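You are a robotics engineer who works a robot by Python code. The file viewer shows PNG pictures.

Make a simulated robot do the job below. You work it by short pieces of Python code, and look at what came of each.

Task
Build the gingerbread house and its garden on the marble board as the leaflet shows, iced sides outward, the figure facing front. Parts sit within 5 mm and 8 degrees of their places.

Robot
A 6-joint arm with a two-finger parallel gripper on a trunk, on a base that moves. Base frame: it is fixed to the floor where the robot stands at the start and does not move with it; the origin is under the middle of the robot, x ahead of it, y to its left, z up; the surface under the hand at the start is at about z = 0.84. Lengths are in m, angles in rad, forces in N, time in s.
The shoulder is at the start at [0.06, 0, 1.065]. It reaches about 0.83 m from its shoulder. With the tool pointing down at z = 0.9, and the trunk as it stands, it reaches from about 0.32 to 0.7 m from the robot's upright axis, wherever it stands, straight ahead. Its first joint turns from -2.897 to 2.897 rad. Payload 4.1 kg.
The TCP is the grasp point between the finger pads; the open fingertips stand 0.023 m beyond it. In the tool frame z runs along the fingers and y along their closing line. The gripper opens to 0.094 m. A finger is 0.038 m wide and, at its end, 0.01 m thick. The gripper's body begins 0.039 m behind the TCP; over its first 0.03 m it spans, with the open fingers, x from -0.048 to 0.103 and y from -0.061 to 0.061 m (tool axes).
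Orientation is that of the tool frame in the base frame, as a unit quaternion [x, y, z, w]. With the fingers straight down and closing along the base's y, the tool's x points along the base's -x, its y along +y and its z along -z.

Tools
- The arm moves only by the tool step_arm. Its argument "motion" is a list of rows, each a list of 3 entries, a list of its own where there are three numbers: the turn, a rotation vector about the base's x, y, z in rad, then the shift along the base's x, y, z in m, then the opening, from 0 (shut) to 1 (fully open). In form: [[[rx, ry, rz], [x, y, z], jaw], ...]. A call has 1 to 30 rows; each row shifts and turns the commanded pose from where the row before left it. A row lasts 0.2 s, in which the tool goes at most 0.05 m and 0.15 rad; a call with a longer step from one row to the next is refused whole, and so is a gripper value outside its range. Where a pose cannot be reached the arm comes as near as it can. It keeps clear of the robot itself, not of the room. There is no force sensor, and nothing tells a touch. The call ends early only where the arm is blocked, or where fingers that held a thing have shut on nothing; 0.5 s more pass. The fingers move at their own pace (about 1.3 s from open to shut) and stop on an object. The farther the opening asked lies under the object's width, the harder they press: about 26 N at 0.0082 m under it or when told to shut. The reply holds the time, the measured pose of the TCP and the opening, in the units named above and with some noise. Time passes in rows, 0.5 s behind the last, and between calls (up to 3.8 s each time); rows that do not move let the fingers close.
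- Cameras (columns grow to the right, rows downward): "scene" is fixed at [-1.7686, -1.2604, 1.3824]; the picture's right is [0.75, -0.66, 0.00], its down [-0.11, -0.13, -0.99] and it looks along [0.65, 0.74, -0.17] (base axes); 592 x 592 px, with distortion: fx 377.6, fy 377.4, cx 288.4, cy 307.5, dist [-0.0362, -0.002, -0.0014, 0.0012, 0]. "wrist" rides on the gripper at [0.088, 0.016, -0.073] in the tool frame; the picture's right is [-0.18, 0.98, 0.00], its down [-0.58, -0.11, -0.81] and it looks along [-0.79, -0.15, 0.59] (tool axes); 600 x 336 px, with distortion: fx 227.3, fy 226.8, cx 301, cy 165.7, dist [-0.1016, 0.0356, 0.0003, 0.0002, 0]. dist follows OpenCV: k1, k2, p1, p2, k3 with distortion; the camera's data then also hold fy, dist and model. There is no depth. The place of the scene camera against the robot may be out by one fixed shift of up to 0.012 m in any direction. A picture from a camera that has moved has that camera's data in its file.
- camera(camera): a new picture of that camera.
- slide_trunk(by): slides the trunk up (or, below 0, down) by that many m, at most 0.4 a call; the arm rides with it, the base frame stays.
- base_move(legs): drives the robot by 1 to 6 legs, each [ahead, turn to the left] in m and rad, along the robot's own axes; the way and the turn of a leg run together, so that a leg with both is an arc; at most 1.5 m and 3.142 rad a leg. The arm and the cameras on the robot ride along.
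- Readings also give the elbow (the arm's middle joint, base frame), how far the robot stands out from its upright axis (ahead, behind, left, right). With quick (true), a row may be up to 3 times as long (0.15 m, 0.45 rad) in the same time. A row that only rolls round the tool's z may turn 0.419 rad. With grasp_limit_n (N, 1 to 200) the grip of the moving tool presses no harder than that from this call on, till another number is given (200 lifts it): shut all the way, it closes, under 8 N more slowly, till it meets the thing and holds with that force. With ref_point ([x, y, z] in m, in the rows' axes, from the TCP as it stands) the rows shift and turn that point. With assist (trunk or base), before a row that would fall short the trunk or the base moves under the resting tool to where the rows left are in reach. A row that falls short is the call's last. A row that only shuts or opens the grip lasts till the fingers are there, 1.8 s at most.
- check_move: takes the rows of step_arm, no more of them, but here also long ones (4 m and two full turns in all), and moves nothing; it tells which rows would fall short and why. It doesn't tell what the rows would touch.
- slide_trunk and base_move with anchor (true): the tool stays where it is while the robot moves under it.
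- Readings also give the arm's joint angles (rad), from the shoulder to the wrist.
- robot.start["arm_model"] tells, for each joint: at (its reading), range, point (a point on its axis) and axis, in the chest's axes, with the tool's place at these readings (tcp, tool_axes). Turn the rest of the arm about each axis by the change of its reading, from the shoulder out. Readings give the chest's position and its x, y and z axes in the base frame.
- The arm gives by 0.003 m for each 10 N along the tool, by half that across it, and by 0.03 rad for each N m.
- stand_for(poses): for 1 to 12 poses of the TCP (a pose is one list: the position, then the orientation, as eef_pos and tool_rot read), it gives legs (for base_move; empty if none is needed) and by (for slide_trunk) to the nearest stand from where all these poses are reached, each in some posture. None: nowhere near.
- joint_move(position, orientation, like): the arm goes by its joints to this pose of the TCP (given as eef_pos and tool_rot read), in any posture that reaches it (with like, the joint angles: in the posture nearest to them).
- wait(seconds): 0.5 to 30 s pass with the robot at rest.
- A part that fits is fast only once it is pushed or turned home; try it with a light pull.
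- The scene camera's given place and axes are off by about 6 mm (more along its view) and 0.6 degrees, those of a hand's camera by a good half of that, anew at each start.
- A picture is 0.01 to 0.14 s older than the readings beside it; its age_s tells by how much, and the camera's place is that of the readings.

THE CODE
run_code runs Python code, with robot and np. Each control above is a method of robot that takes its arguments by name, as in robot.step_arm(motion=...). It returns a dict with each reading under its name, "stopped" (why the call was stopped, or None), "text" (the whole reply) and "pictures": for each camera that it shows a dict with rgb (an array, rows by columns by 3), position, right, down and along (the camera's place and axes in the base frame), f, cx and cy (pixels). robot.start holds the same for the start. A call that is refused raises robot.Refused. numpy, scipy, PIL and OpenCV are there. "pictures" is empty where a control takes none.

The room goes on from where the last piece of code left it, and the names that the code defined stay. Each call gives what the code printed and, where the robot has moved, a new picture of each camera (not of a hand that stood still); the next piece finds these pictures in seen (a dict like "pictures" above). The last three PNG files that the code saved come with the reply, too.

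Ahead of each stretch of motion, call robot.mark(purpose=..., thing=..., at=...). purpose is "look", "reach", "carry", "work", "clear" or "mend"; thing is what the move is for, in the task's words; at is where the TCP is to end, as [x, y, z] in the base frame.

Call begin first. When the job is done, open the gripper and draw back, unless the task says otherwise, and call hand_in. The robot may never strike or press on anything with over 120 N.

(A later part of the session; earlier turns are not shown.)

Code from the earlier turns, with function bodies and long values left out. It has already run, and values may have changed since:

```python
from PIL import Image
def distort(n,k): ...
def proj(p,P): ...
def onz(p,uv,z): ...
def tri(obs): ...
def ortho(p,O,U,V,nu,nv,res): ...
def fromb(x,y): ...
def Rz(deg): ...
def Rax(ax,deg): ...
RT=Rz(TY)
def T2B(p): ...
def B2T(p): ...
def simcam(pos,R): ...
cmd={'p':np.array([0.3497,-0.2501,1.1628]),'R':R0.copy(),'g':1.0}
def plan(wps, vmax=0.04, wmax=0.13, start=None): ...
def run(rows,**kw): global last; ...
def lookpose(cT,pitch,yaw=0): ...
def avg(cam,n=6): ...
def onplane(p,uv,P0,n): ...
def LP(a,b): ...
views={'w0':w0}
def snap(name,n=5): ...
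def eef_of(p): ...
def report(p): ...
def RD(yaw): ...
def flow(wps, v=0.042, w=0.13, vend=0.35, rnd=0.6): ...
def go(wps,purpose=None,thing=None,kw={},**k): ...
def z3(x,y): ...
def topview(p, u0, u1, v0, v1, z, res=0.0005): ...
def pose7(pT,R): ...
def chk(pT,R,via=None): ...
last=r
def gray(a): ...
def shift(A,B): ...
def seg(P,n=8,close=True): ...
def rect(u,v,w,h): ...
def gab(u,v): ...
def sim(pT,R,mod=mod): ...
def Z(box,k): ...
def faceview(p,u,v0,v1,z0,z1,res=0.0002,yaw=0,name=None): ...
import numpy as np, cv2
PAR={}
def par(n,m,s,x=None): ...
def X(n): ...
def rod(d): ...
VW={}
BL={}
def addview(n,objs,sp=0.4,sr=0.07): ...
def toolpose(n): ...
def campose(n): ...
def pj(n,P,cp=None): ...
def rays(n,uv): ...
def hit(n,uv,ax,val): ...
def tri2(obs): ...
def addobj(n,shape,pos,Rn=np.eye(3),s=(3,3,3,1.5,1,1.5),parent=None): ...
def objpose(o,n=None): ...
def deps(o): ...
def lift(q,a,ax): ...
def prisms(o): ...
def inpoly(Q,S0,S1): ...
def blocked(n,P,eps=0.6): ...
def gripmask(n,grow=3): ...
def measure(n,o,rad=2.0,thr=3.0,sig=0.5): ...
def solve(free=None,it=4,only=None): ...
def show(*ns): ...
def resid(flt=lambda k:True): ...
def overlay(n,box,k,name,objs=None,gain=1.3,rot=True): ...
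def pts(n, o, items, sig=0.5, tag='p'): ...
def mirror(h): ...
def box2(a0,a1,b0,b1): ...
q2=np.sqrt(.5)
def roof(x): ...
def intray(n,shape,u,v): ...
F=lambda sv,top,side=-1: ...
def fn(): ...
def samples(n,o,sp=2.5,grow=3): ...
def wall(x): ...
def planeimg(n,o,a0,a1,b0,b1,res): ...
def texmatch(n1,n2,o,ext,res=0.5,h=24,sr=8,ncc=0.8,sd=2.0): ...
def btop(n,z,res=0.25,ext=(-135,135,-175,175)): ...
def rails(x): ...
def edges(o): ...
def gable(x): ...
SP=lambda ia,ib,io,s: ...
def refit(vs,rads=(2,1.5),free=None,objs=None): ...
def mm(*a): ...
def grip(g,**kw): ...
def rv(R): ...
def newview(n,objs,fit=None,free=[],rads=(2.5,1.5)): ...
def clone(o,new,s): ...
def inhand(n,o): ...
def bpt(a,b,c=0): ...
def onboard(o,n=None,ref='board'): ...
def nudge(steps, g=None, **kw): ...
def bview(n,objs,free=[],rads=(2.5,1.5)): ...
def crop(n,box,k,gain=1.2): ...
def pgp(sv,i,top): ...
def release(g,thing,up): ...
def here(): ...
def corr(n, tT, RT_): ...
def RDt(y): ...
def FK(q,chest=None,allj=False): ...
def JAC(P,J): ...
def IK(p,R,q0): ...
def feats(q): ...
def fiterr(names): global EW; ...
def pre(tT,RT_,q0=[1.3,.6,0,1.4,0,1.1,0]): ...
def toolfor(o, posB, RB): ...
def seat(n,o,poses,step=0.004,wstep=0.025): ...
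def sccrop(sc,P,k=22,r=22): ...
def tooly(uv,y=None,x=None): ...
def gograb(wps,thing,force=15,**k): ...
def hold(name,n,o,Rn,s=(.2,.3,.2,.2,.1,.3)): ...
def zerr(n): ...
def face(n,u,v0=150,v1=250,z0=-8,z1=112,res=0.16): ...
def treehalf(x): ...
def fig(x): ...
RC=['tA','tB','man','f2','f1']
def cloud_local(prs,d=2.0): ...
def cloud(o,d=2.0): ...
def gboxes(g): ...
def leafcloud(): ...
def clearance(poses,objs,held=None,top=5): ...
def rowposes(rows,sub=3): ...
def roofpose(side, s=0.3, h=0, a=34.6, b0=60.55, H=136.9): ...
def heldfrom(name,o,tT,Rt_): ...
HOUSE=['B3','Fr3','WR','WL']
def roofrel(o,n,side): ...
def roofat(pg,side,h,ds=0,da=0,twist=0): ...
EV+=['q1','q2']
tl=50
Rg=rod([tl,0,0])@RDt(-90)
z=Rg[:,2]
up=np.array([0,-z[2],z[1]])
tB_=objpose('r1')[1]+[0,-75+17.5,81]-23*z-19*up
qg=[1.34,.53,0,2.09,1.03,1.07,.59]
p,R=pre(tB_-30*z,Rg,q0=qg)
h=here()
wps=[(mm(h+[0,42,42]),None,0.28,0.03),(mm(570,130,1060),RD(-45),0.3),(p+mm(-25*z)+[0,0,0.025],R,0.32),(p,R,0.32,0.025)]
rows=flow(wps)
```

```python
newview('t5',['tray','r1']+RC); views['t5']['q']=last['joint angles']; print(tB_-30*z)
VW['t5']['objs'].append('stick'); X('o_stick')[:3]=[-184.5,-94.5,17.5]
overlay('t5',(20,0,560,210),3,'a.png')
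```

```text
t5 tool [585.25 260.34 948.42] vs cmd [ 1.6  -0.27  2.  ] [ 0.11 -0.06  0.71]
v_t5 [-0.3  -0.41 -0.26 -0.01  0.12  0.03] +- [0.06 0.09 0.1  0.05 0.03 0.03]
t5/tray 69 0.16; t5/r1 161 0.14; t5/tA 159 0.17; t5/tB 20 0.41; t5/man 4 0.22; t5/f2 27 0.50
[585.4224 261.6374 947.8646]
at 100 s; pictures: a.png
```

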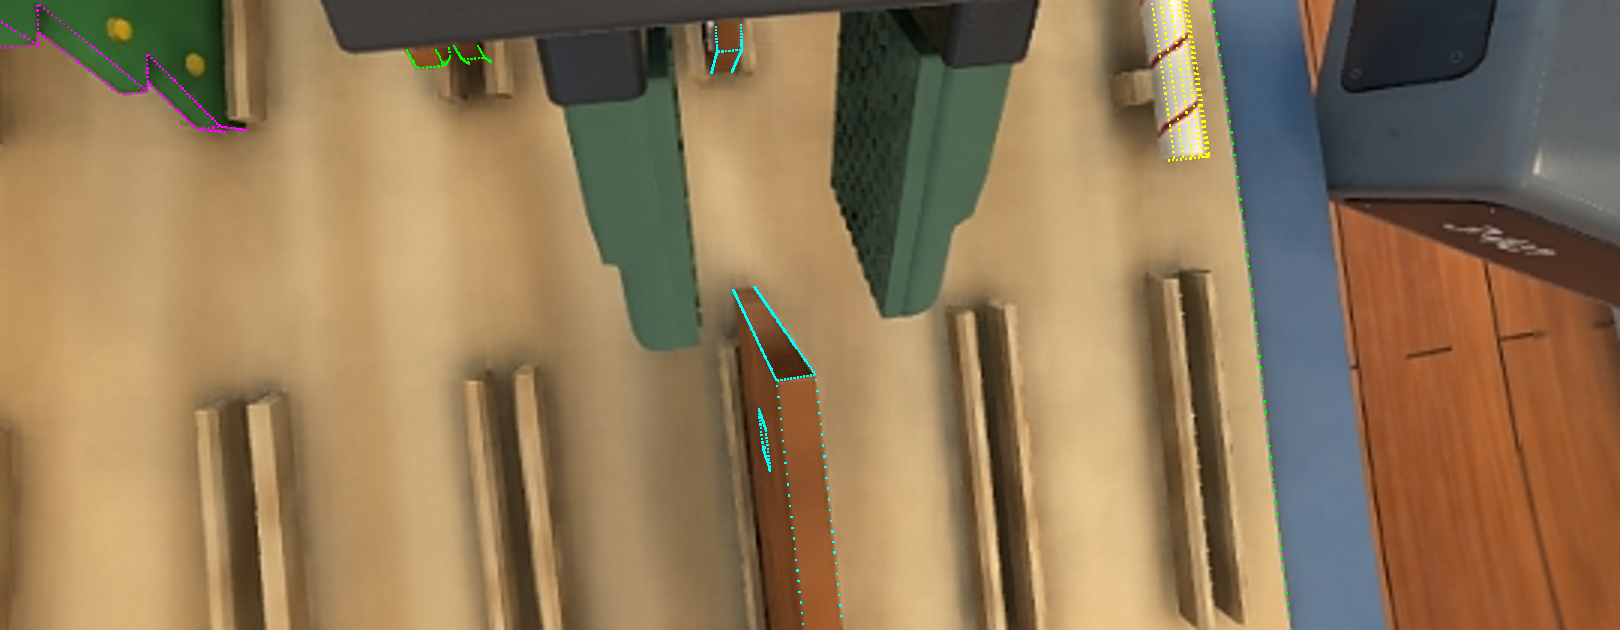

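```python
VW['t5']['objs'].remove('stick')
p,R=corr('t5',tB_,Rg)
r=gograb([(p,R,0.28,0.02)],'roof panel',force=20)
```

```text
3 rows
t 101.7 T pos [0.5863 0.2851 0.9268] err mm [2.4 0.2 0.2] rot err deg [ 0.01 -0.    0.57] grip 0.0068 stopped None
at 102 s; pictures: scene, wrist
```

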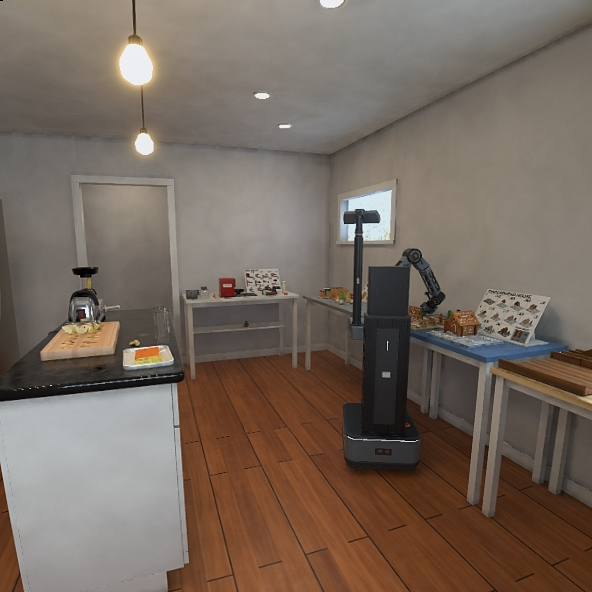

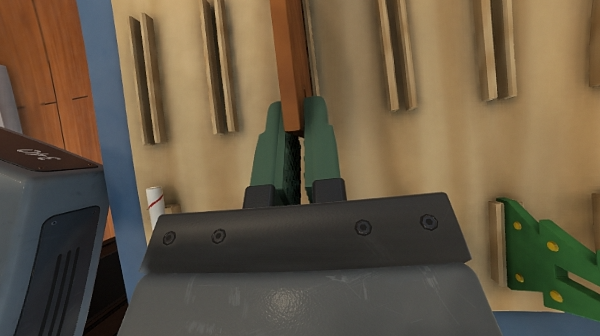

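```python
clone('r1','r1b',(.7,.2,.1,.03,.7,.7))
newview('g6',['tray','r1b']+RC,free=['o_r1b']); views['g6']['q']=last['joint angles']
hold('r1h','g6','r1b',Rg.T,s=(.5,1.5,.5,1,.4,1)); EV+=['t5','g6']; fiterr(EV); show('o_r1h')
overlay('g6',(200,0,420,210),6,'a.png')
addview('q3',['board','rails','RR']+HOUSE); refit(['q3'],(2.5,1.5),free=['v_q3','o_RR']); show('o_RR'); roofrel('RR',None,-1)
q0=[2.38,.5,0,2.05,1.13,1.29,1.52]
t_,R_=toolfor('r1h',*roofpose(1,h=0)); clearance([(t_,R_,7),(t_,R_,22)],HOUSE+['RR'],top=4)
p,R=pre(*toolfor('r1h',*roofpose(1,h=26)),q0=q0)
h=here()
wps=[(mm(h+[0,0,30]),None,0,0.025),(mm(h+[-10,-25,115]),None,0),(p+[0.015,0.085,0.06],R,0),(p+[0,0.025,0.025],R,0,0.03),(p,R,0,0.02)]
rows=flow(wps,w=.11);clearance(rowposes(rows)[:-10],HOUSE+RC+['RR','leaf'],held='r1h');print(robot.check_move(motion=rows)['text'])
```

```text
g6 tool [585.11 286.1  927.47] vs cmd [1.28 1.21 0.89] [-0.02  0.07  0.58]
v_g6 [-0.08  0.08 -0.04 -0.01 -0.02  0.01] +- [0.2  0.19 0.11 0.05 0.05 0.05]
o_r1b [-36.67  75.17   0.01   0.    -0.14  -0.14] +- [0.61 0.2  0.1  0.03 0.37 0.22]
g6/tray 69 0.10; g6/r1b 45 0.11; g6/tA 115 0.19
o_r1h [ -5.94   0.28 117.28  -0.1    0.13  -0.26] +- 0
o_RR [ 34.6  -13.63  67.85   0.31  -0.54  -0.36] +- [0.97 0.52 0.55 0.25 0.31 0.4 ]
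B3 peg [ 85.3   25.1  115.43] hole-peg: a -0.84 s 0.94 h 1.29
Fr3 peg [-14.77  23.96 116.07] hole-peg: a -0.68 s 0.80 h -1.09
rot [ 0.31 -0.54 -0.36]
2 poses; [(('tip1', 'Fr3'), (3.0, 0)), (('fin1', 'RR'), (3.7, 1)), (('tip-1', 'Fr3'), (7.4, 0)), (('fin-1', 'RR'), (8.7, 0))]
65 poses; [(('bulge', 'f2'), (35.2, 0)), (('house', 'man'), (39.4, 0)), (('rail', 'man'), (41.7, 0)), (('bulge', 'man'), (44.7, 0)), (('wrist', 'man'), (47.0, 0))]
every row is in reach
at 102 s; pictures: scene, wrist, a.png
```

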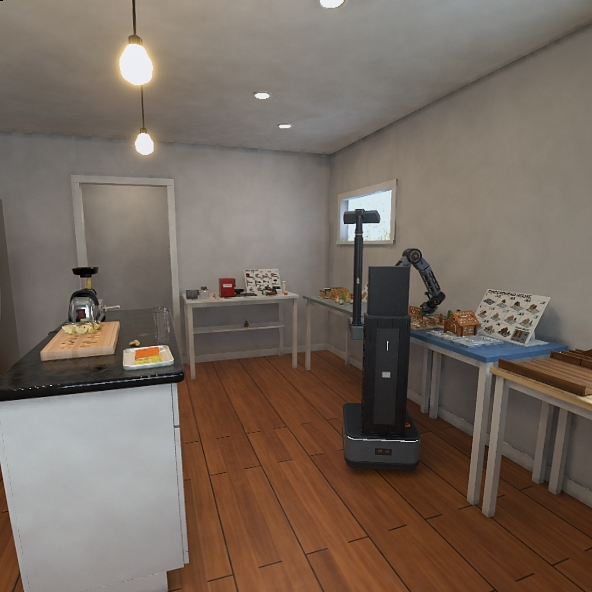

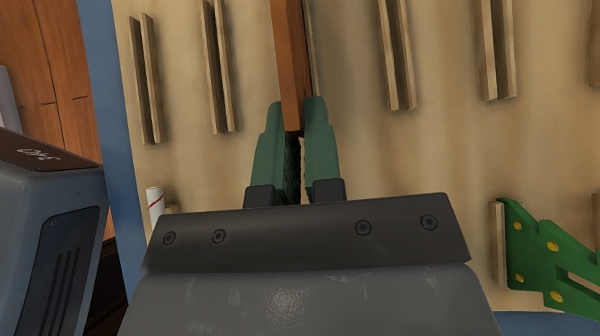

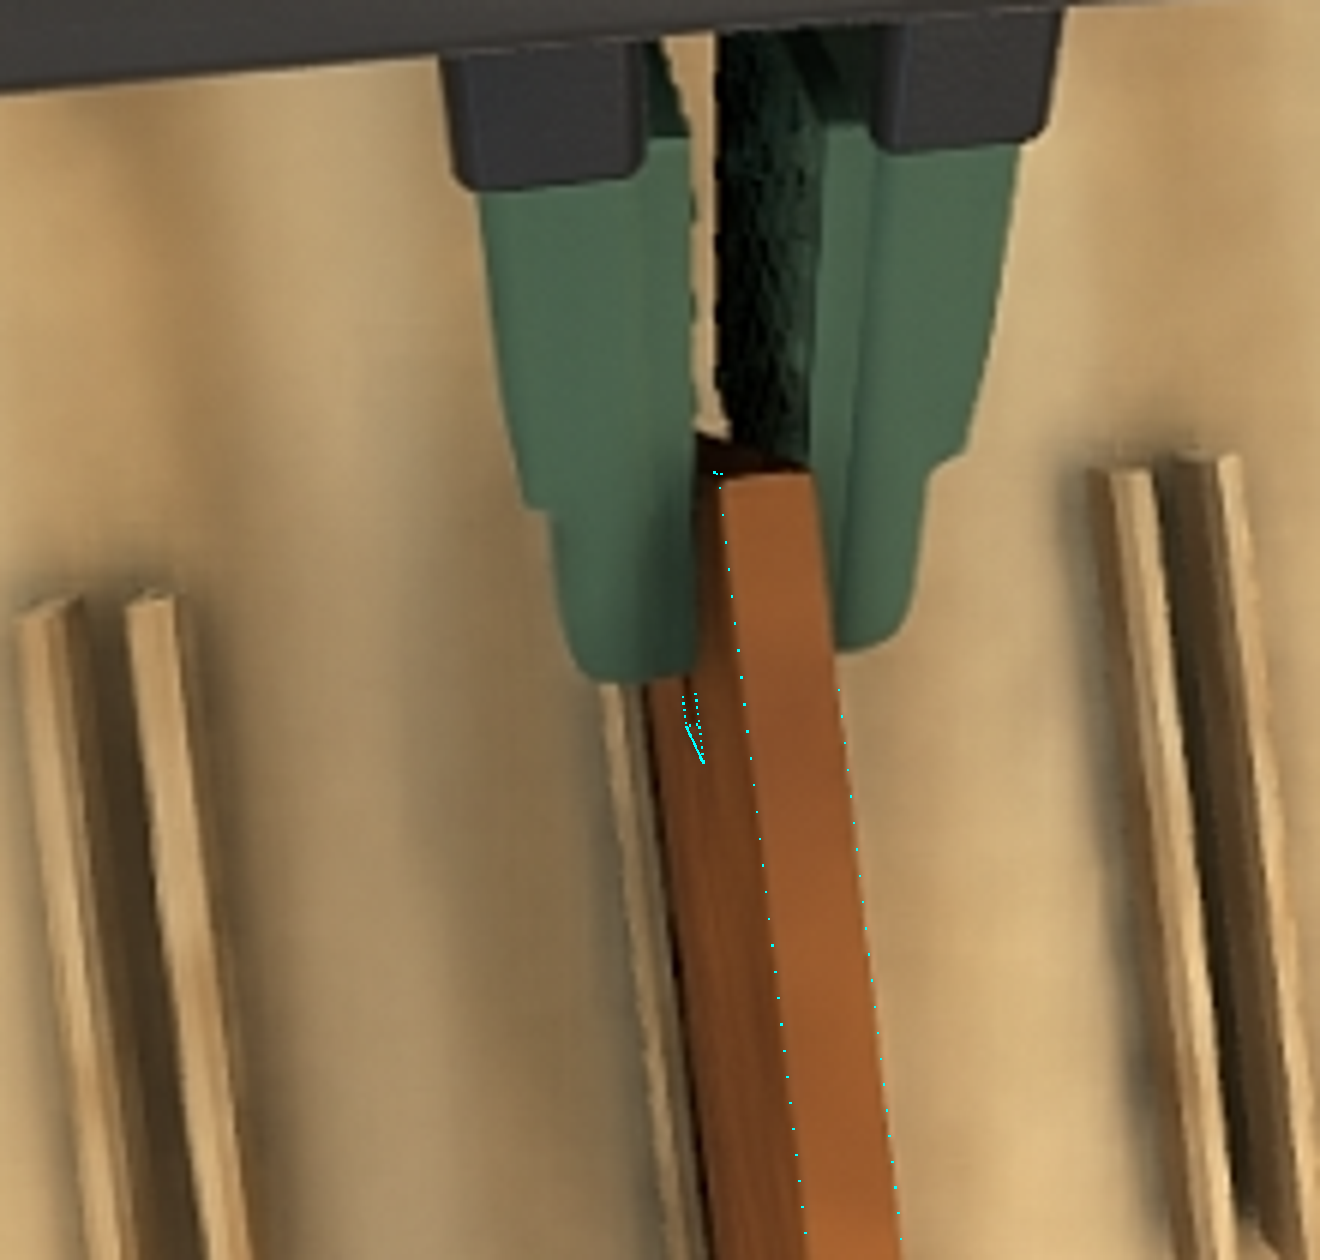

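```python
robot.mark(purpose='carry',thing='roof panel',at=T2B(mm(t_)).round(4).tolist())
r=nudge([((0,0,6),),((0,0,12),),((0,0,12),)])
```

```text
t 102.7 T pos [0.5851 0.2851 0.9564] err mm [ 1.2  0.2 -0.2] rot err deg [-0.26 -0.13  0.55] grip 0.0066 stopped None
at 103 s; pictures: scene, wrist
```

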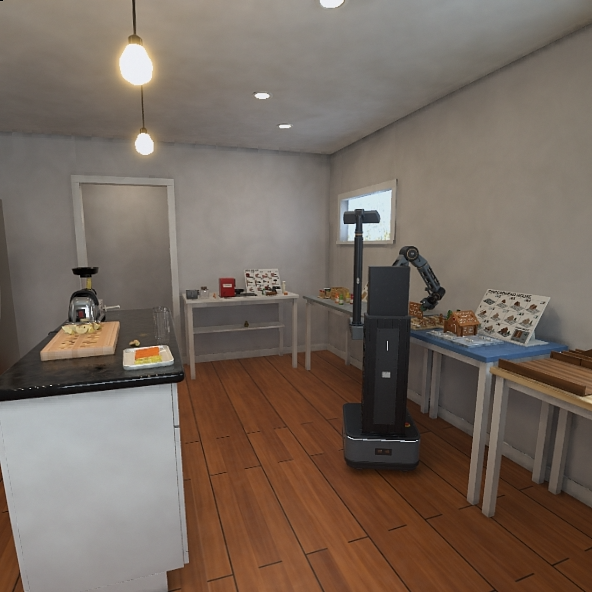

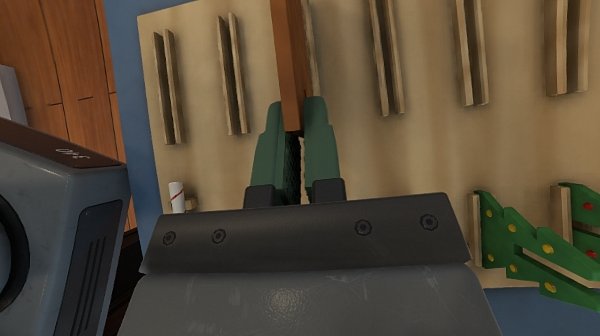

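```python
snap('g7')
Image.fromarray(np.hstack([crop(n,(262,0,330,150),9,1.5) for n in('g6','g7')])).save('a.png')
```

```text
at 103 s; pictures: a.png
```

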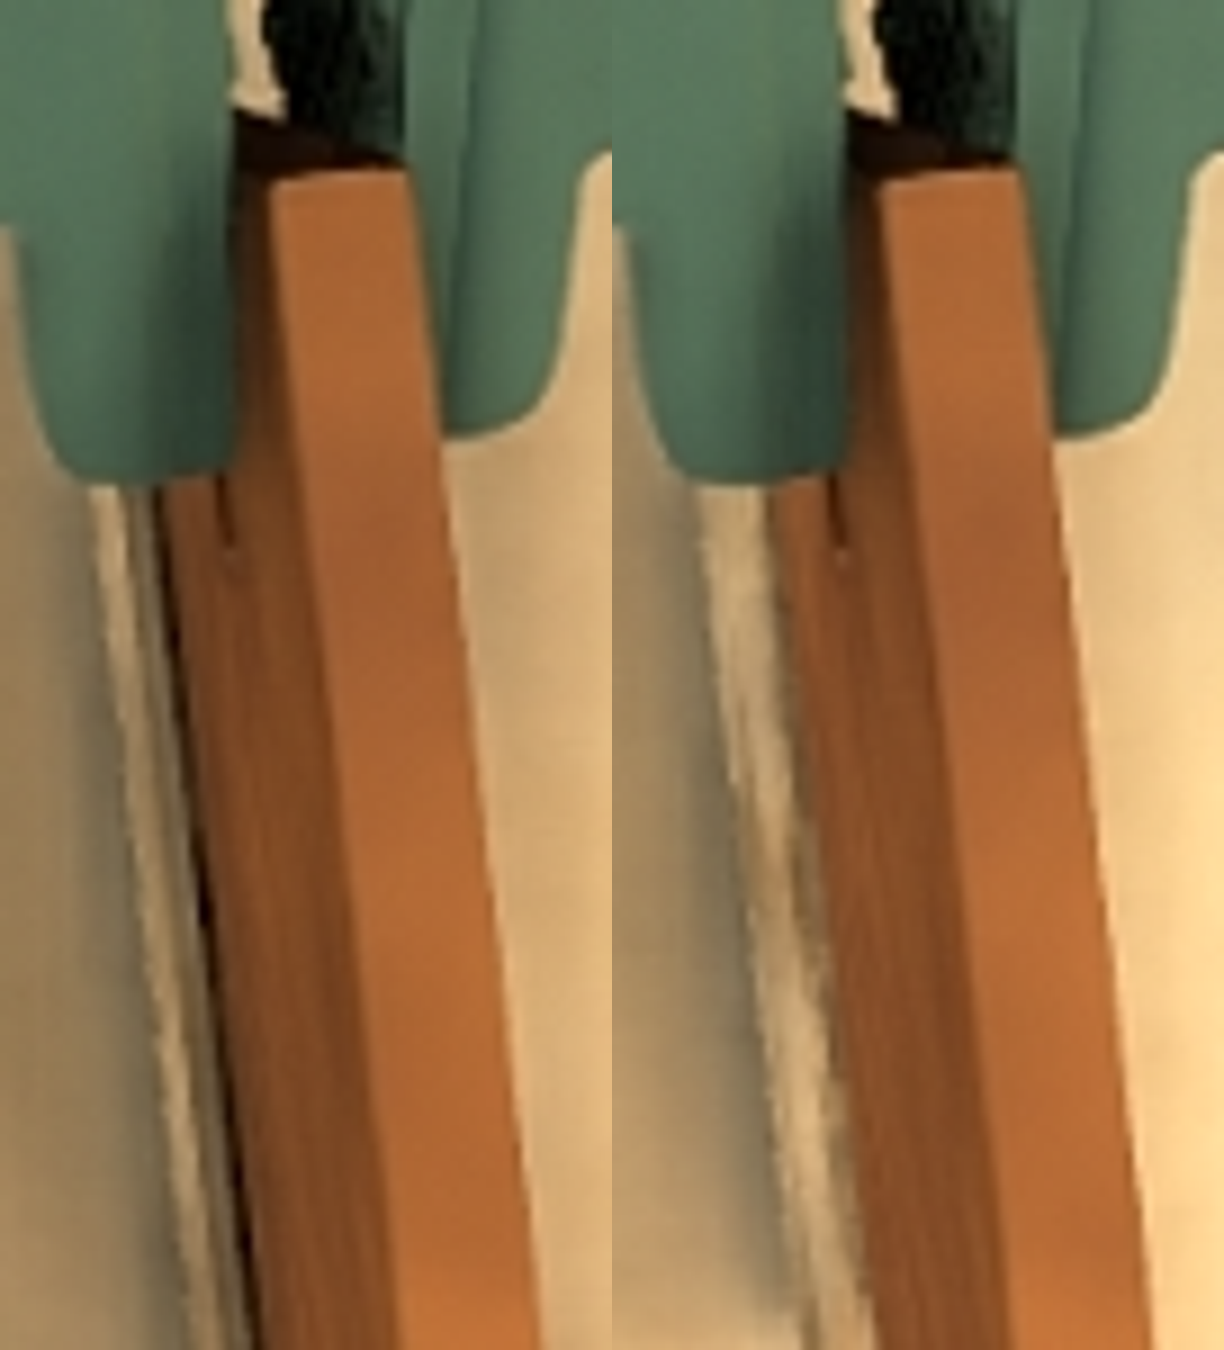

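```python
wps=wps[1:]
rows=flow(wps,w=.11);clearance(rowposes(rows)[:-10],HOUSE+RC+['RR','leaf'],held='r1h')
r=go(wps,'carry','roof panel',w=.11)
```

```text
62 poses; [(('rail', 'RR'), (47.2, 61)), (('bulge', 'man'), (56.9, 0)), (('house', 'RR'), (58.4, 61)), (('tip1', 'Fr3'), (60.4, 61)), (('rail', 'Fr3'), (60.9, 61))]
24 rows
t 107.9 T pos [ 0.4719 -0.0504  0.9995] err mm [2.1 1.3 2.4] rot err deg [-0.13 -0.36  0.31] grip 0.0066 stopped None
at 108 s; pictures: scene, wrist
```

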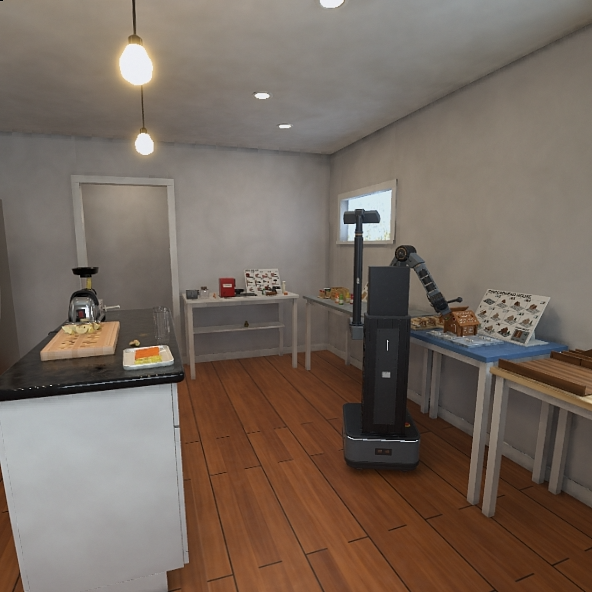

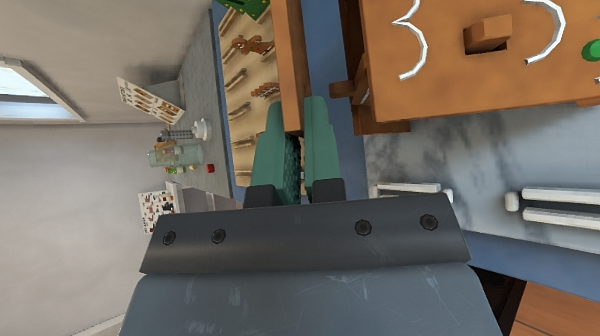

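```python
clone('B3','B4',(.4,.4,.2,.05,.6,.3));clone('Fr3','Fr4',(.4,.4,.2,.05,.6,.3))
HOUSE=['B4','Fr4','WR','WL']; PAR['o_r1h']['s'][:]=[.3,1.5,.3,1,.12,1]
bview('q4',['board','rails','r1h','tray','RR']+HOUSE+RC,free=['o_Fr4','o_B4','o_r1h','o_RR'],rads=(3,2,1.5)); views['q4']['q']=last['joint angles']
pgm=roofrel('r1h','q4',1)
overlay('q4',(120,0,560,210),4,'a.png')
Image.fromarray(np.hstack([crop(n,(262,0,330,150),9,1.5) for n in('g7','q4')])).save('b.png')
```

```text
q4 tool [472.36 -50.54 999.73] vs cmd [2.53 1.23 2.65] [-0.06 -0.35  0.47]
v_q4 [-0.03 -0.29  0.05  0.04  0.02  0.07] +- [0.16 0.09 0.13 0.03 0.05 0.02]
o_Fr4 [-14.93  60.6    0.81   0.07  -0.29   0.19] +- [0.29 0.13 0.14 0.05 0.16 0.07]
o_B4 [84.55 61.    0.27  0.03  0.27  0.33] +- [0.4  0.4  0.2  0.05 0.6  0.3 ]
o_r1h [ -5.96   0.14 117.3   -0.03   0.13  -0.01] +- [0.3  0.14 0.3  0.11 0.12 0.21]
o_RR [ 34.35 -13.56  68.55   0.12  -0.32  -0.1 ] +- [0.19 0.22 0.25 0.19 0.12 0.13]
q4/board 37 0.14; q4/r1h 83 0.12; q4/tray 82 0.18; q4/RR 73 0.15; q4/Fr4 130 0.21; q4/WR 32 0.71; q4/WL 74 0.23; q4/tA 20 0.07; q4/man 25 0.19; q4/f2 11 0.33
B4 peg [ 84.89  96.78 115.47] hole-peg: a 0.21 s 0.13 h 28.31
Fr4 peg [-15.64  96.3  116.03] hole-peg: a 0.81 s 0.92 h 28.10
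rot [ 0.2  -0.08  0.03]
at 108 s; pictures: a.png, b.png
```

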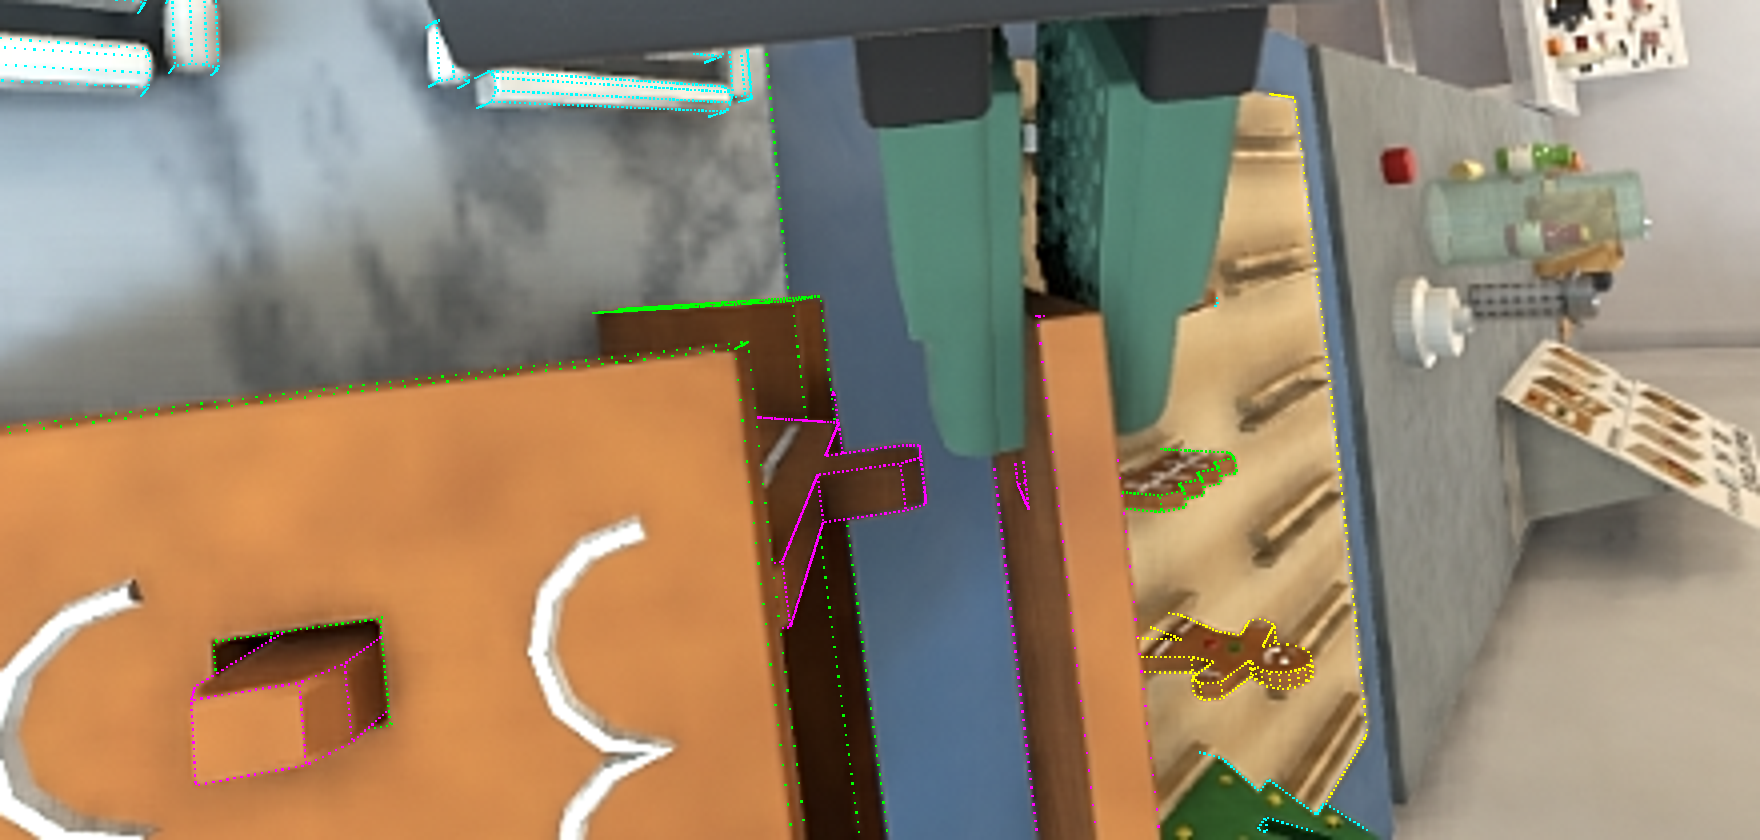

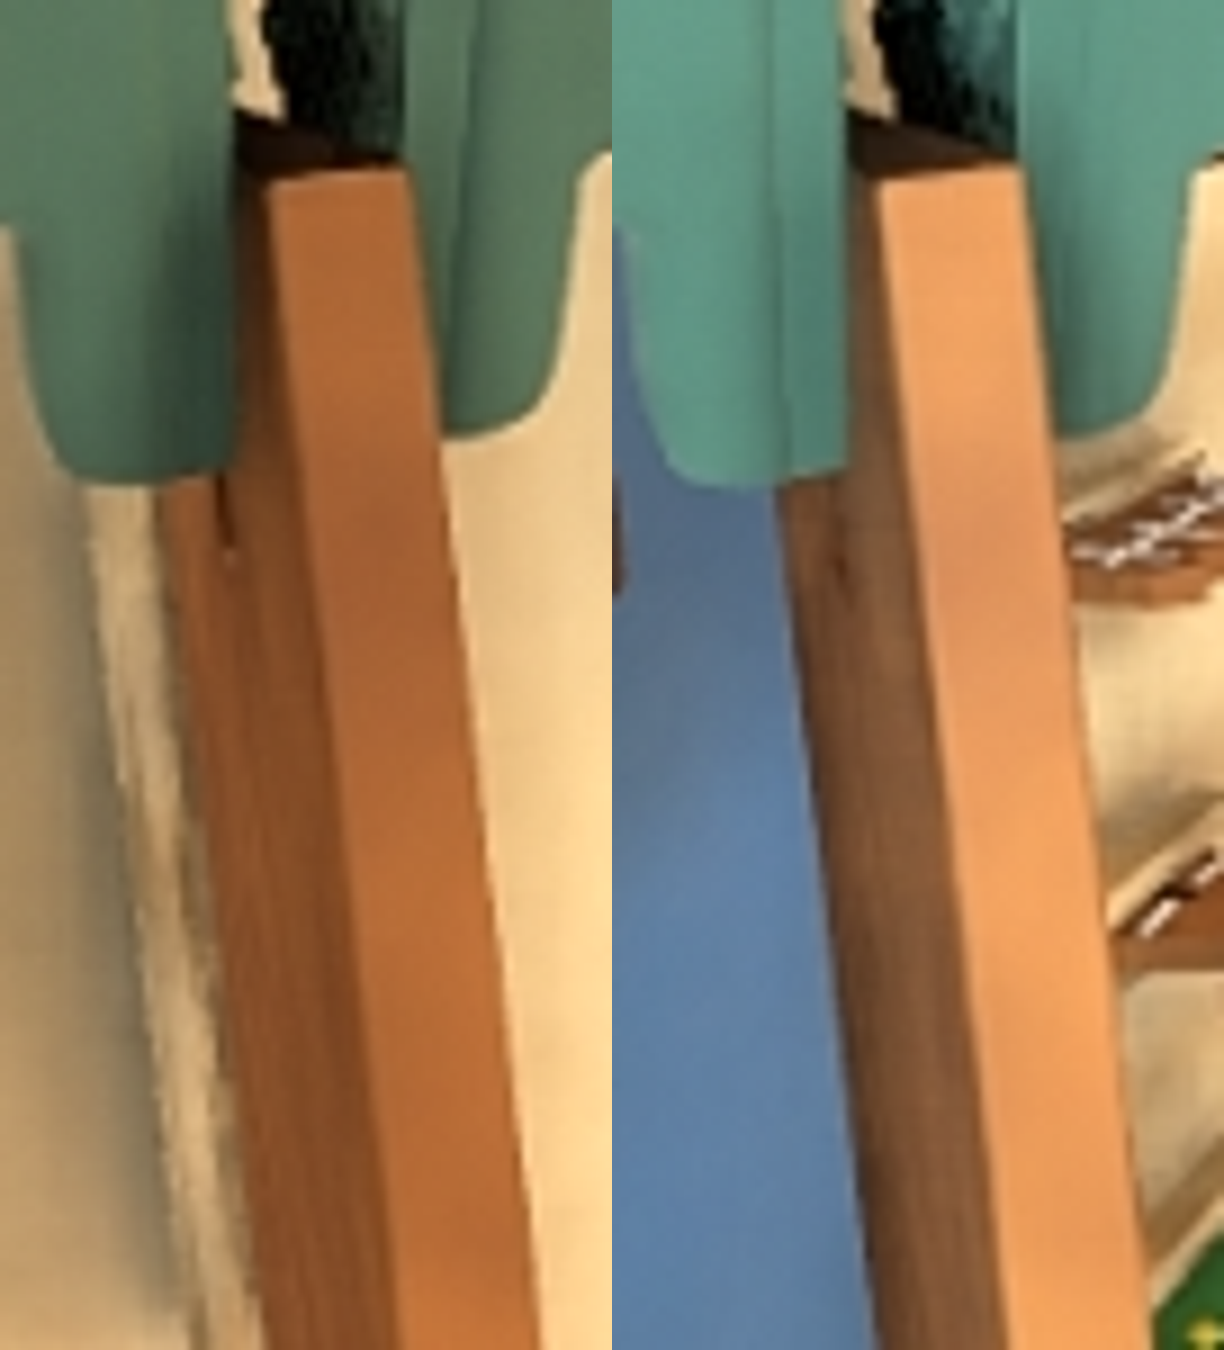

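```python
robot.mark(purpose='carry',thing='roof panel',at=T2B(mm(toolfor('r1h',*roofat(pgm,1,0))[0])).round(4).tolist())
r=seat('q4','r1h',[roofat(pgm,1,21,da=-.3,ds=.2),roofat(pgm,1,8,da=-.3,ds=.2)],step=0.005); print(zerr('q4'))
```

```text
t 109.2 T pos [ 0.472  -0.0645  0.9842] err mm [3.  1.7 1. ] rot err deg [-0.39 -0.22 -0.03] grip 0.0066 stopped None
[ 0.4352  0.4864 -1.6326]
at 109 s; pictures: scene, wrist
```

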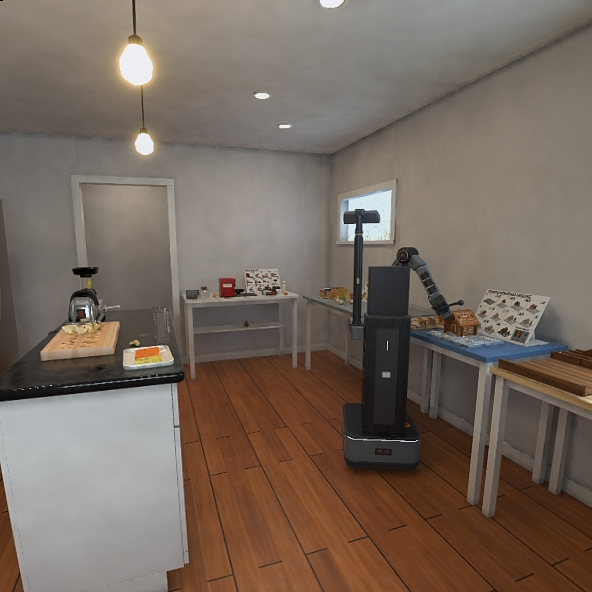

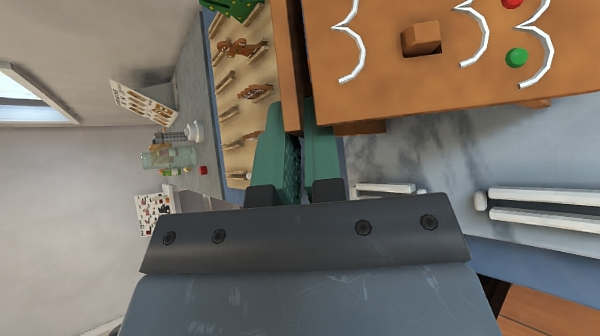

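```python
clone('r1h','r1h2',(.3,2,.3,2,.2,2))
bview('q5',['board','rails','r1h2','tray','RR']+HOUSE+RC,free=['o_r1h2'],rads=(3,2,1.5)); views['q5']['q']=last['joint angles']
roofrel('r1h2','q5',1)
overlay('q5',(120,0,560,210),4,'a.png')
```

```text
q5 tool [471.23 -65.44 983.9 ] vs cmd [2.18 0.73 0.71] [-0.35 -0.14  0.08]
v_q5 [-0.67 -0.92 -0.39  0.03  0.05  0.06] +- [0.05 0.06 0.09 0.02 0.03 0.02]
o_r1h2 [ -5.93   0.17 117.27   0.     0.12  -0.2 ] +- [0.3  0.15 0.3  0.1  0.2  0.24]
q5/board 28 0.37; q5/r1h2 74 0.14; q5/tray 94 0.11; q5/RR 41 0.28; q5/Fr4 53 0.28; q5/WR 74 0.64; q5/WL 4 0.06; q5/tA 28 0.09; q5/man 25 0.22; q5/f2 23 0.61
B4 peg [ 84.89  96.78 115.47] hole-peg: a -0.92 s 0.49 h 5.42
Fr4 peg [-15.64  96.3  116.03] hole-peg: a -0.31 s 1.42 h 5.84
rot [-0.4   0.12 -0.28]
at 109 s; pictures: a.png
```

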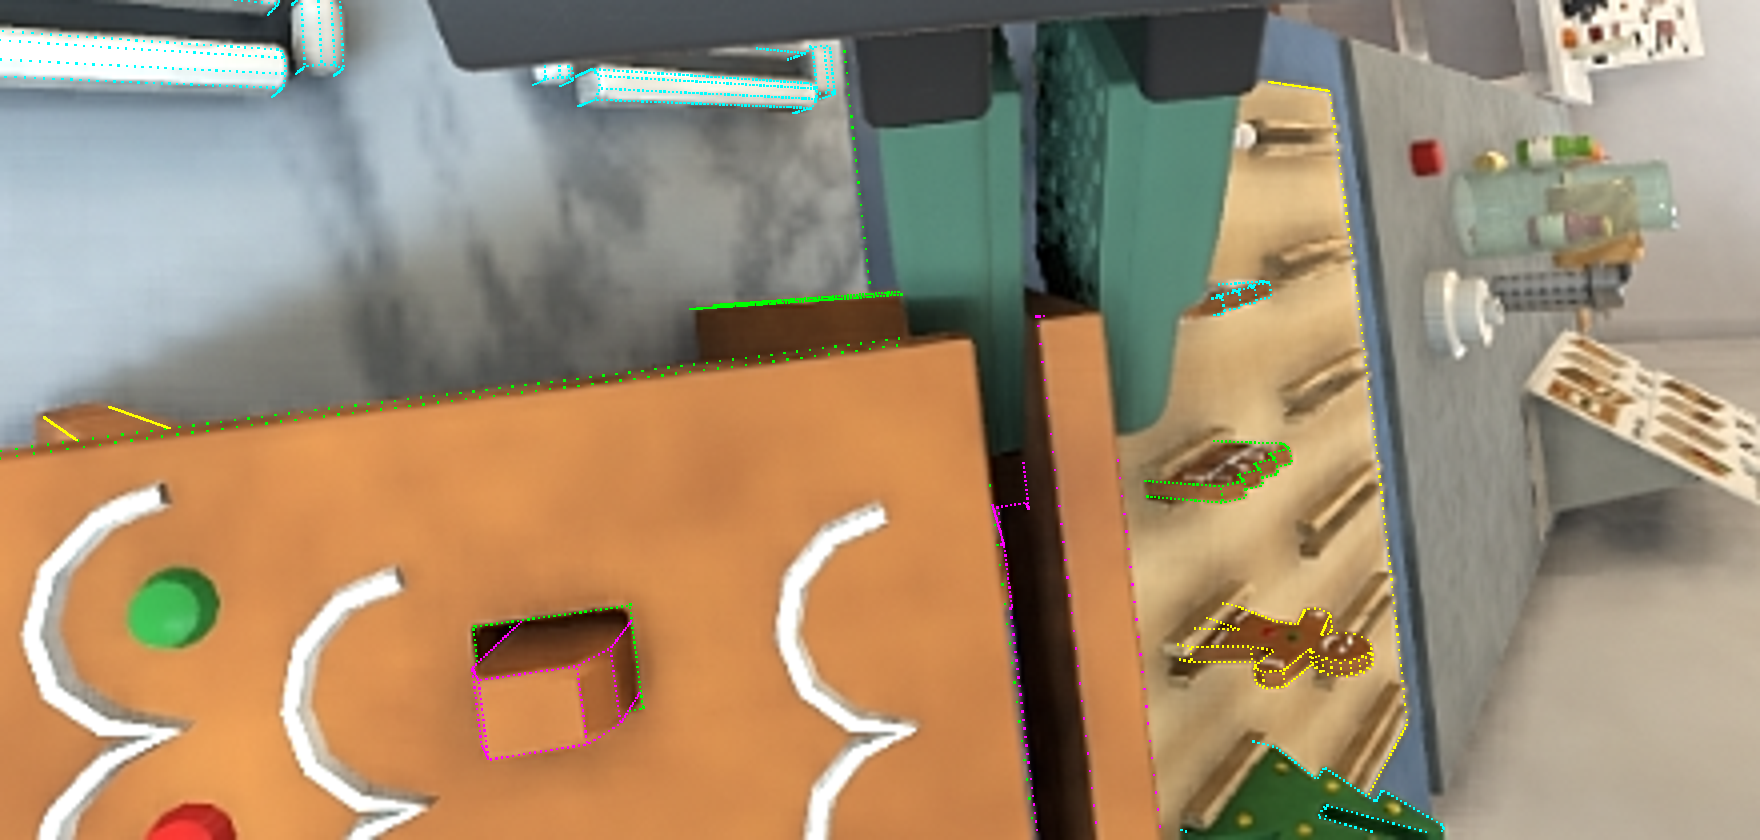

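```python
r=seat('q5','r1h2',[roofat(pgm,1,0.7,da=-.4,ds=.7)],step=0.003); print(zerr('q5'))
release(0.24,'roof panel',(-35,10,15))
snap('q6')
def cyl(n,o,rad=2.5):
    def geom():
        R,t=objpose(o,n);r,L=X('s_stick');C=campose(n)[1];A=t+np.linspace(-L+3,L-3,50)[:,None]*R[:,1]
        w=(C-t)-((C-t)@R[:,1])*R[:,1];d=np.linalg.norm(w);w=w/d;k=np.cross(R[:,1],w);c=r/d
        P=[A+r*(c*w+s*np.sqrt(1-c*c)*k) for s in(1,-1)];Tg=[np.tile(R[:,1],(100,1))]
        for e in(1,-1):
            sg=-1 if e*((C-t)@R[:,1])>L else 1
            an=np.radians(np.linspace(-40,40,7))[:,None];P.append(t+e*L*R[:,1]+r*(sg*np.cos(an)*w+np.sin(an)*k));Tg.append(-sg*np.sin(an)*w+np.cos(an)*k)
        return np.vstack(P),np.vstack(Tg)
    P,Tg=geom();uv=pj(n,P);ok=(uv[:,0]>3)&(uv[:,0]<596)&(uv[:,1]>3)&(uv[:,1]<330);ix=np.where(ok)[0]
    ix=ix[(gripmask(n)[uv[ix,1].astype(int),uv[ix,0].astype(int)]==0)&~blocked(n,P[ix])]
    if len(ix)<4: return
    tg=pj(n,P[ix]+Tg[ix]*.01)-uv[ix];tg/=np.linalg.norm(tg,axis=1)[:,None];nr=np.c_[-tg[:,1],tg[:,0]]
    ss=np.arange(-rad-.5,rad+.51,.125);Q=(uv[ix,None]+ss[None,:,None]*nr[:,None]).astype(np.float32)
    pr=cv2.remap(np.array(VW[n]['img'],np.float32)[...,1:].mean(2),Q[...,0],Q[...,1],cv2.INTER_CUBIC);G=np.abs(pr[:,8:]-pr[:,:-8]);off=ss[4:-4][G.argmax(1)];tgt=uv[ix]+off[:,None]*nr
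    BL[('c',n,o)]=dict(fn=lambda:((pj(n,geom()[0][ix])-tgt)*nr).sum(1),w=np.minimum(G.max(1)/15,1)*1.2,deps=['s_stick','o_'+o],c=.5)
for rad in(2.5,2):
    for n in ['w0','t4','t5','g6','g5']: cyl(n,'stick',rad)
    solve(['o_stick','s_stick'])
show('o_stick','s_stick');resid(lambda k:k[0]=='c'); print(objpose('stick'))
```

```text
t 109.9 T pos [ 0.4701 -0.0705  0.9797] err mm [ 0.8 -0.1  0.1] rot err deg [-0.31 -0.14  0.3 ] grip 0.0066 stopped None
[-1.3954 -0.8159 -0.6347]
t 110.7 T pos [ 0.4701 -0.0706  0.9796] err mm [ 0.8 -0.2 -0. ] rot err deg [-0.31 -0.14  0.3 ] grip 0.0226 stopped None
o_stick [-183.83  -94.63   17.43    0.11    0.      0.08] +- [0.11 0.29 0.14 0.19 1.   0.15]
s_stick [ 6.32 69.45] +- [0.07 0.29]
w0/stick 114 0.12; t4/stick 88 0.25; t5/stick 45 0.18; g6/stick 26 0.66; g5/stick 80 0.24
(array([[ 1.   , -0.003,  0.   ],
       [ 0.003,  1.   , -0.002],
       [ 0.   ,  0.002,  1.   ]]), array([438.5265, 201.9037, 864.7644]))
at 111 s; pictures: scene, wrist
```

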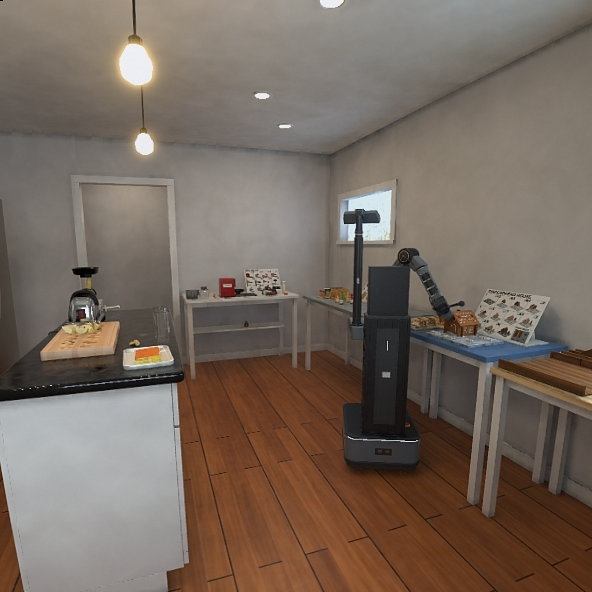

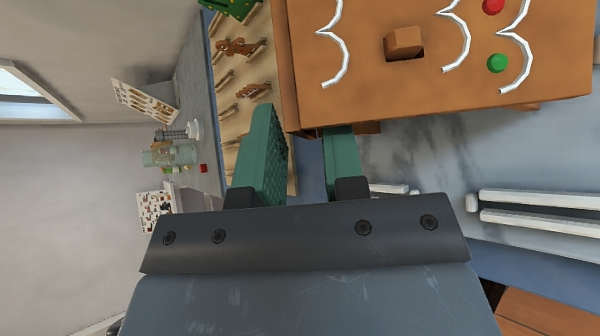

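```python
EV+=['q4','q5']; fiterr(EV)
Rs=rod([0,10,0])@RDt(-90); ts=objpose('stick')[1]-17.5*Rs[:,2]; print(Rs[:,2],ts)
qs=[1.25,.2,0,2.5,0,.6,.4]
p,R=pre(ts+[0,0,24],Rs,q0=qs)
h=here(); Rc=cmd['R']
wps=[(mm(h+[-30,10,-2]),None,0.24,0.02),(mm(450,40,1000),RT@rod([8,-20,0])@RDt(-115),0.3),(p+[0,-0.01,0.04],R,0.34),(p,R,0.34,0.025)]
rows=flow(wps);clearance(rowposes(rows),HOUSE+RC+['RL','RR','stick','tray'],top=8);print(robot.check_move(motion=rows)['text'])
print(chk(mm(ts),RT@Rs,via=[(w[0],cmd['R'] if w[1] is None else w[1]) for w in wps]))
```

```text
[-0.1736  0.     -0.9848] [441.5653 201.9037 881.9985]
69 poses; [(('tip1', 'RL'), (4.2, 4)), (('fin1', 'RL'), (7.3, 0)), (('tip1', 'Fr4'), (8.1, 0)), (('fin1', 'RR'), (8.4, 0)), (('tip-1', 'RL'), (8.6, 0)), (('fin-1', 'RL'), (8.6, 0)), (('tip1', 'RR'), (11.1, 0)), (('tip1', 'stick'), (14.1, 68))]
would fall short: row 2, 3 (row 2: the arm would meet the robot's body; short by 0.009 m and 0.017 rad; another posture of the arm reaches the last pose; with assist the robot looks for a place from which the rows are in reach)
would fall short: row 1, 2 (row 1: the arm would meet the robot's body; short by 0.017 m and 0.0 rad; another posture of the arm reaches the last pose; with assist the robot looks for a place from which the rows are in reach)
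at 111 s; pictures: scene, wrist
```

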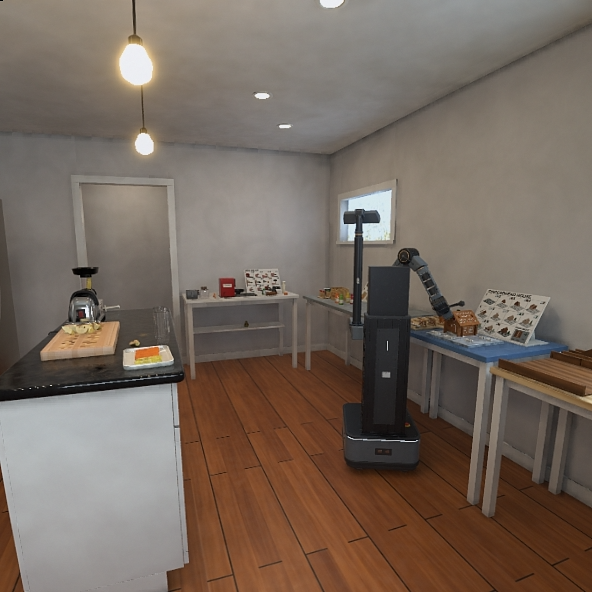

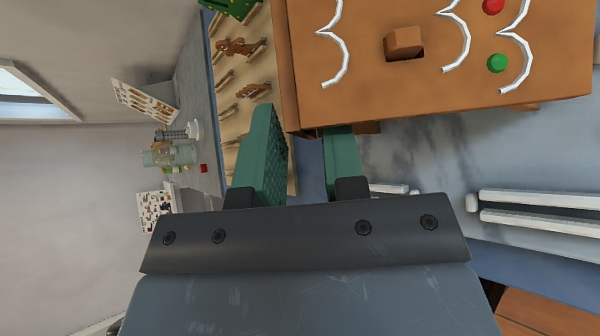

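```python
nL=np.array([0,q2,q2]);dL=np.array([0,q2,-q2]);Rc_=RT.T@Rc
for sg in (1,-1): print(sg,(rod(nL*10*sg)@Rc_)[:,2])
sg=1 if (rod(nL*10)@Rc_)[0,2]<Rc_[0,2] else -1
wps=[(mm(h+[-31,0,0]+12*dL),RT@rod(nL*11*sg)@Rc_,0.24,0.015),(mm(h+[-34,0,0]+22*dL+30*nL),RT@rod(nL*20*sg)@Rc_,0.24,0.03),(mm(455,60,1000),RT@rod([8,-10,0])@RDt(-112),0.3),(p+[0,-0.01,0.04],R,0.34),(p,R,0.34,0.025)]
rows=flow(wps);clearance(rowposes(rows),HOUSE+RC+['RL','RR','stick','tray'],top=8);print(robot.check_move(motion=rows)['text'])
print(chk(mm(ts),RT@Rs,via=[(w[0],cmd['R'] if w[1] is None else w[1]) for w in wps]))
clearance([(ts,Rs,32)],['tray']+RC)
```

```text
1 [ 0.6402  0.5448 -0.5416]
-1 [ 0.8643  0.3572 -0.354 ]
69 poses; [(('tip1', 'Fr4'), (7.4, 0)), (('tip1', 'RL'), (7.6, 0)), (('fin1', 'RL'), (7.8, 0)), (('fin1', 'RR'), (7.9, 0)), (('fin-1', 'RL'), (8.1, 0)), (('tip-1', 'RL'), (8.1, 2)), (('tip1', 'RR'), (11.4, 0)), (('tip-1', 'Fr4'), (13.5, 0))]
every row is in reach
every row is in reach
1 poses; [(('tip1', 'tray'), (7.5, 0)), (('tip-1', 'tray'), (14.9, 0)), (('fin1', 'tray'), (24.7, 0)), (('rail', 'f1'), (25.9, 0)), (('fin-1', 'tray'), (32.5, 0))]
at 111 s; pictures: scene, wrist
```

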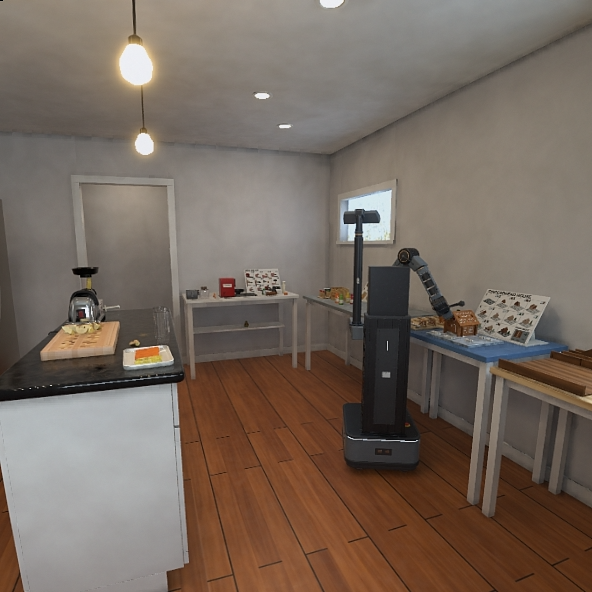

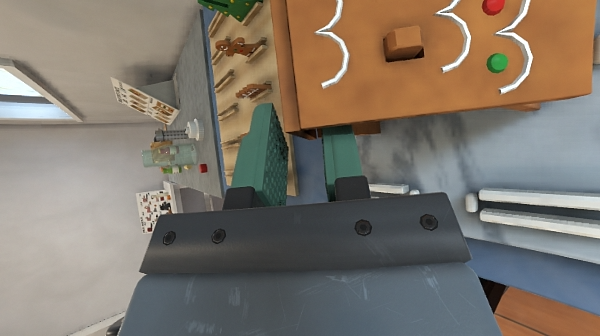

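```python
r=go(wps,'reach','ridge candy stick')
```

```text
23 rows
t 115.8 T pos [0.4416 0.2035 0.9051] err mm [ 1.2  2.1 -0.3] rot err deg [0.24 0.07 0.49] grip 0.0324 stopped None
at 116 s; pictures: scene, wrist
```

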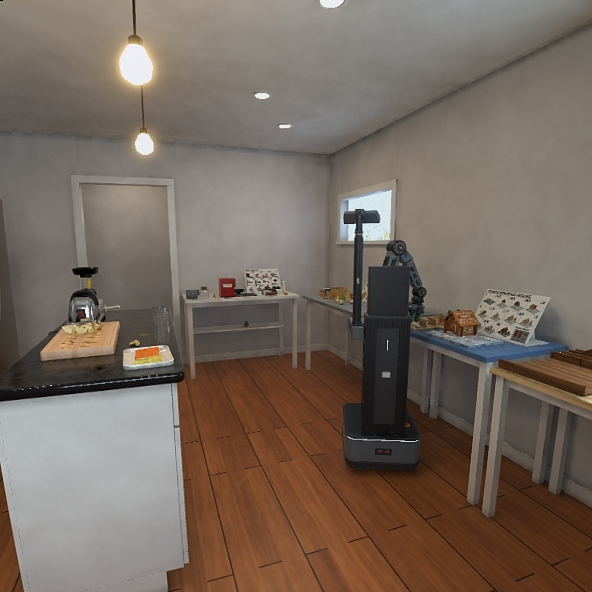

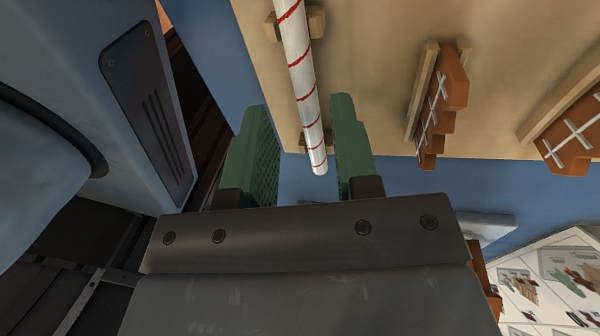

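```python
newview('t6',['tray','board']+RC); views['t6']['q']=last['joint angles']
for rad in(3,2): cyl('t6','stick',rad); solve(['o_stick','s_stick'])
show('o_stick','s_stick');resid(lambda k:k[0]=='c'); print(objpose('stick')[1])
VW['t6']['objs']+=['stick','rails','RL']+HOUSE
overlay('t6',(180,0,600,210),4,'a.png')
```

```text
t6 tool [441.85 203.38 906.22] vs cmd [1.47 1.91 0.87] [0.25 0.27 0.42]
v_t6 [ 0.59  0.35  0.44  0.04  0.1  -0.04] +- [0.06 0.12 0.1  0.04 0.04 0.04]
t6/tray 43 0.19; t6/board 38 0.24; t6/f2 37 0.31; t6/f1 123 0.27
o_stick [-183.84  -94.64   17.46    0.04    0.     -0.04] +- [0.06 0.24 0.13 0.16 1.   0.09]
s_stick [ 6.45 69.43] +- [0.05 0.24]
w0/stick 114 0.13; t4/stick 88 0.34; t5/stick 45 0.16; g6/stick 26 0.56; g5/stick 80 0.14; t6/stick 100 0.23
[438.5209 201.8965 864.7911]
at 116 s; pictures: a.png
```

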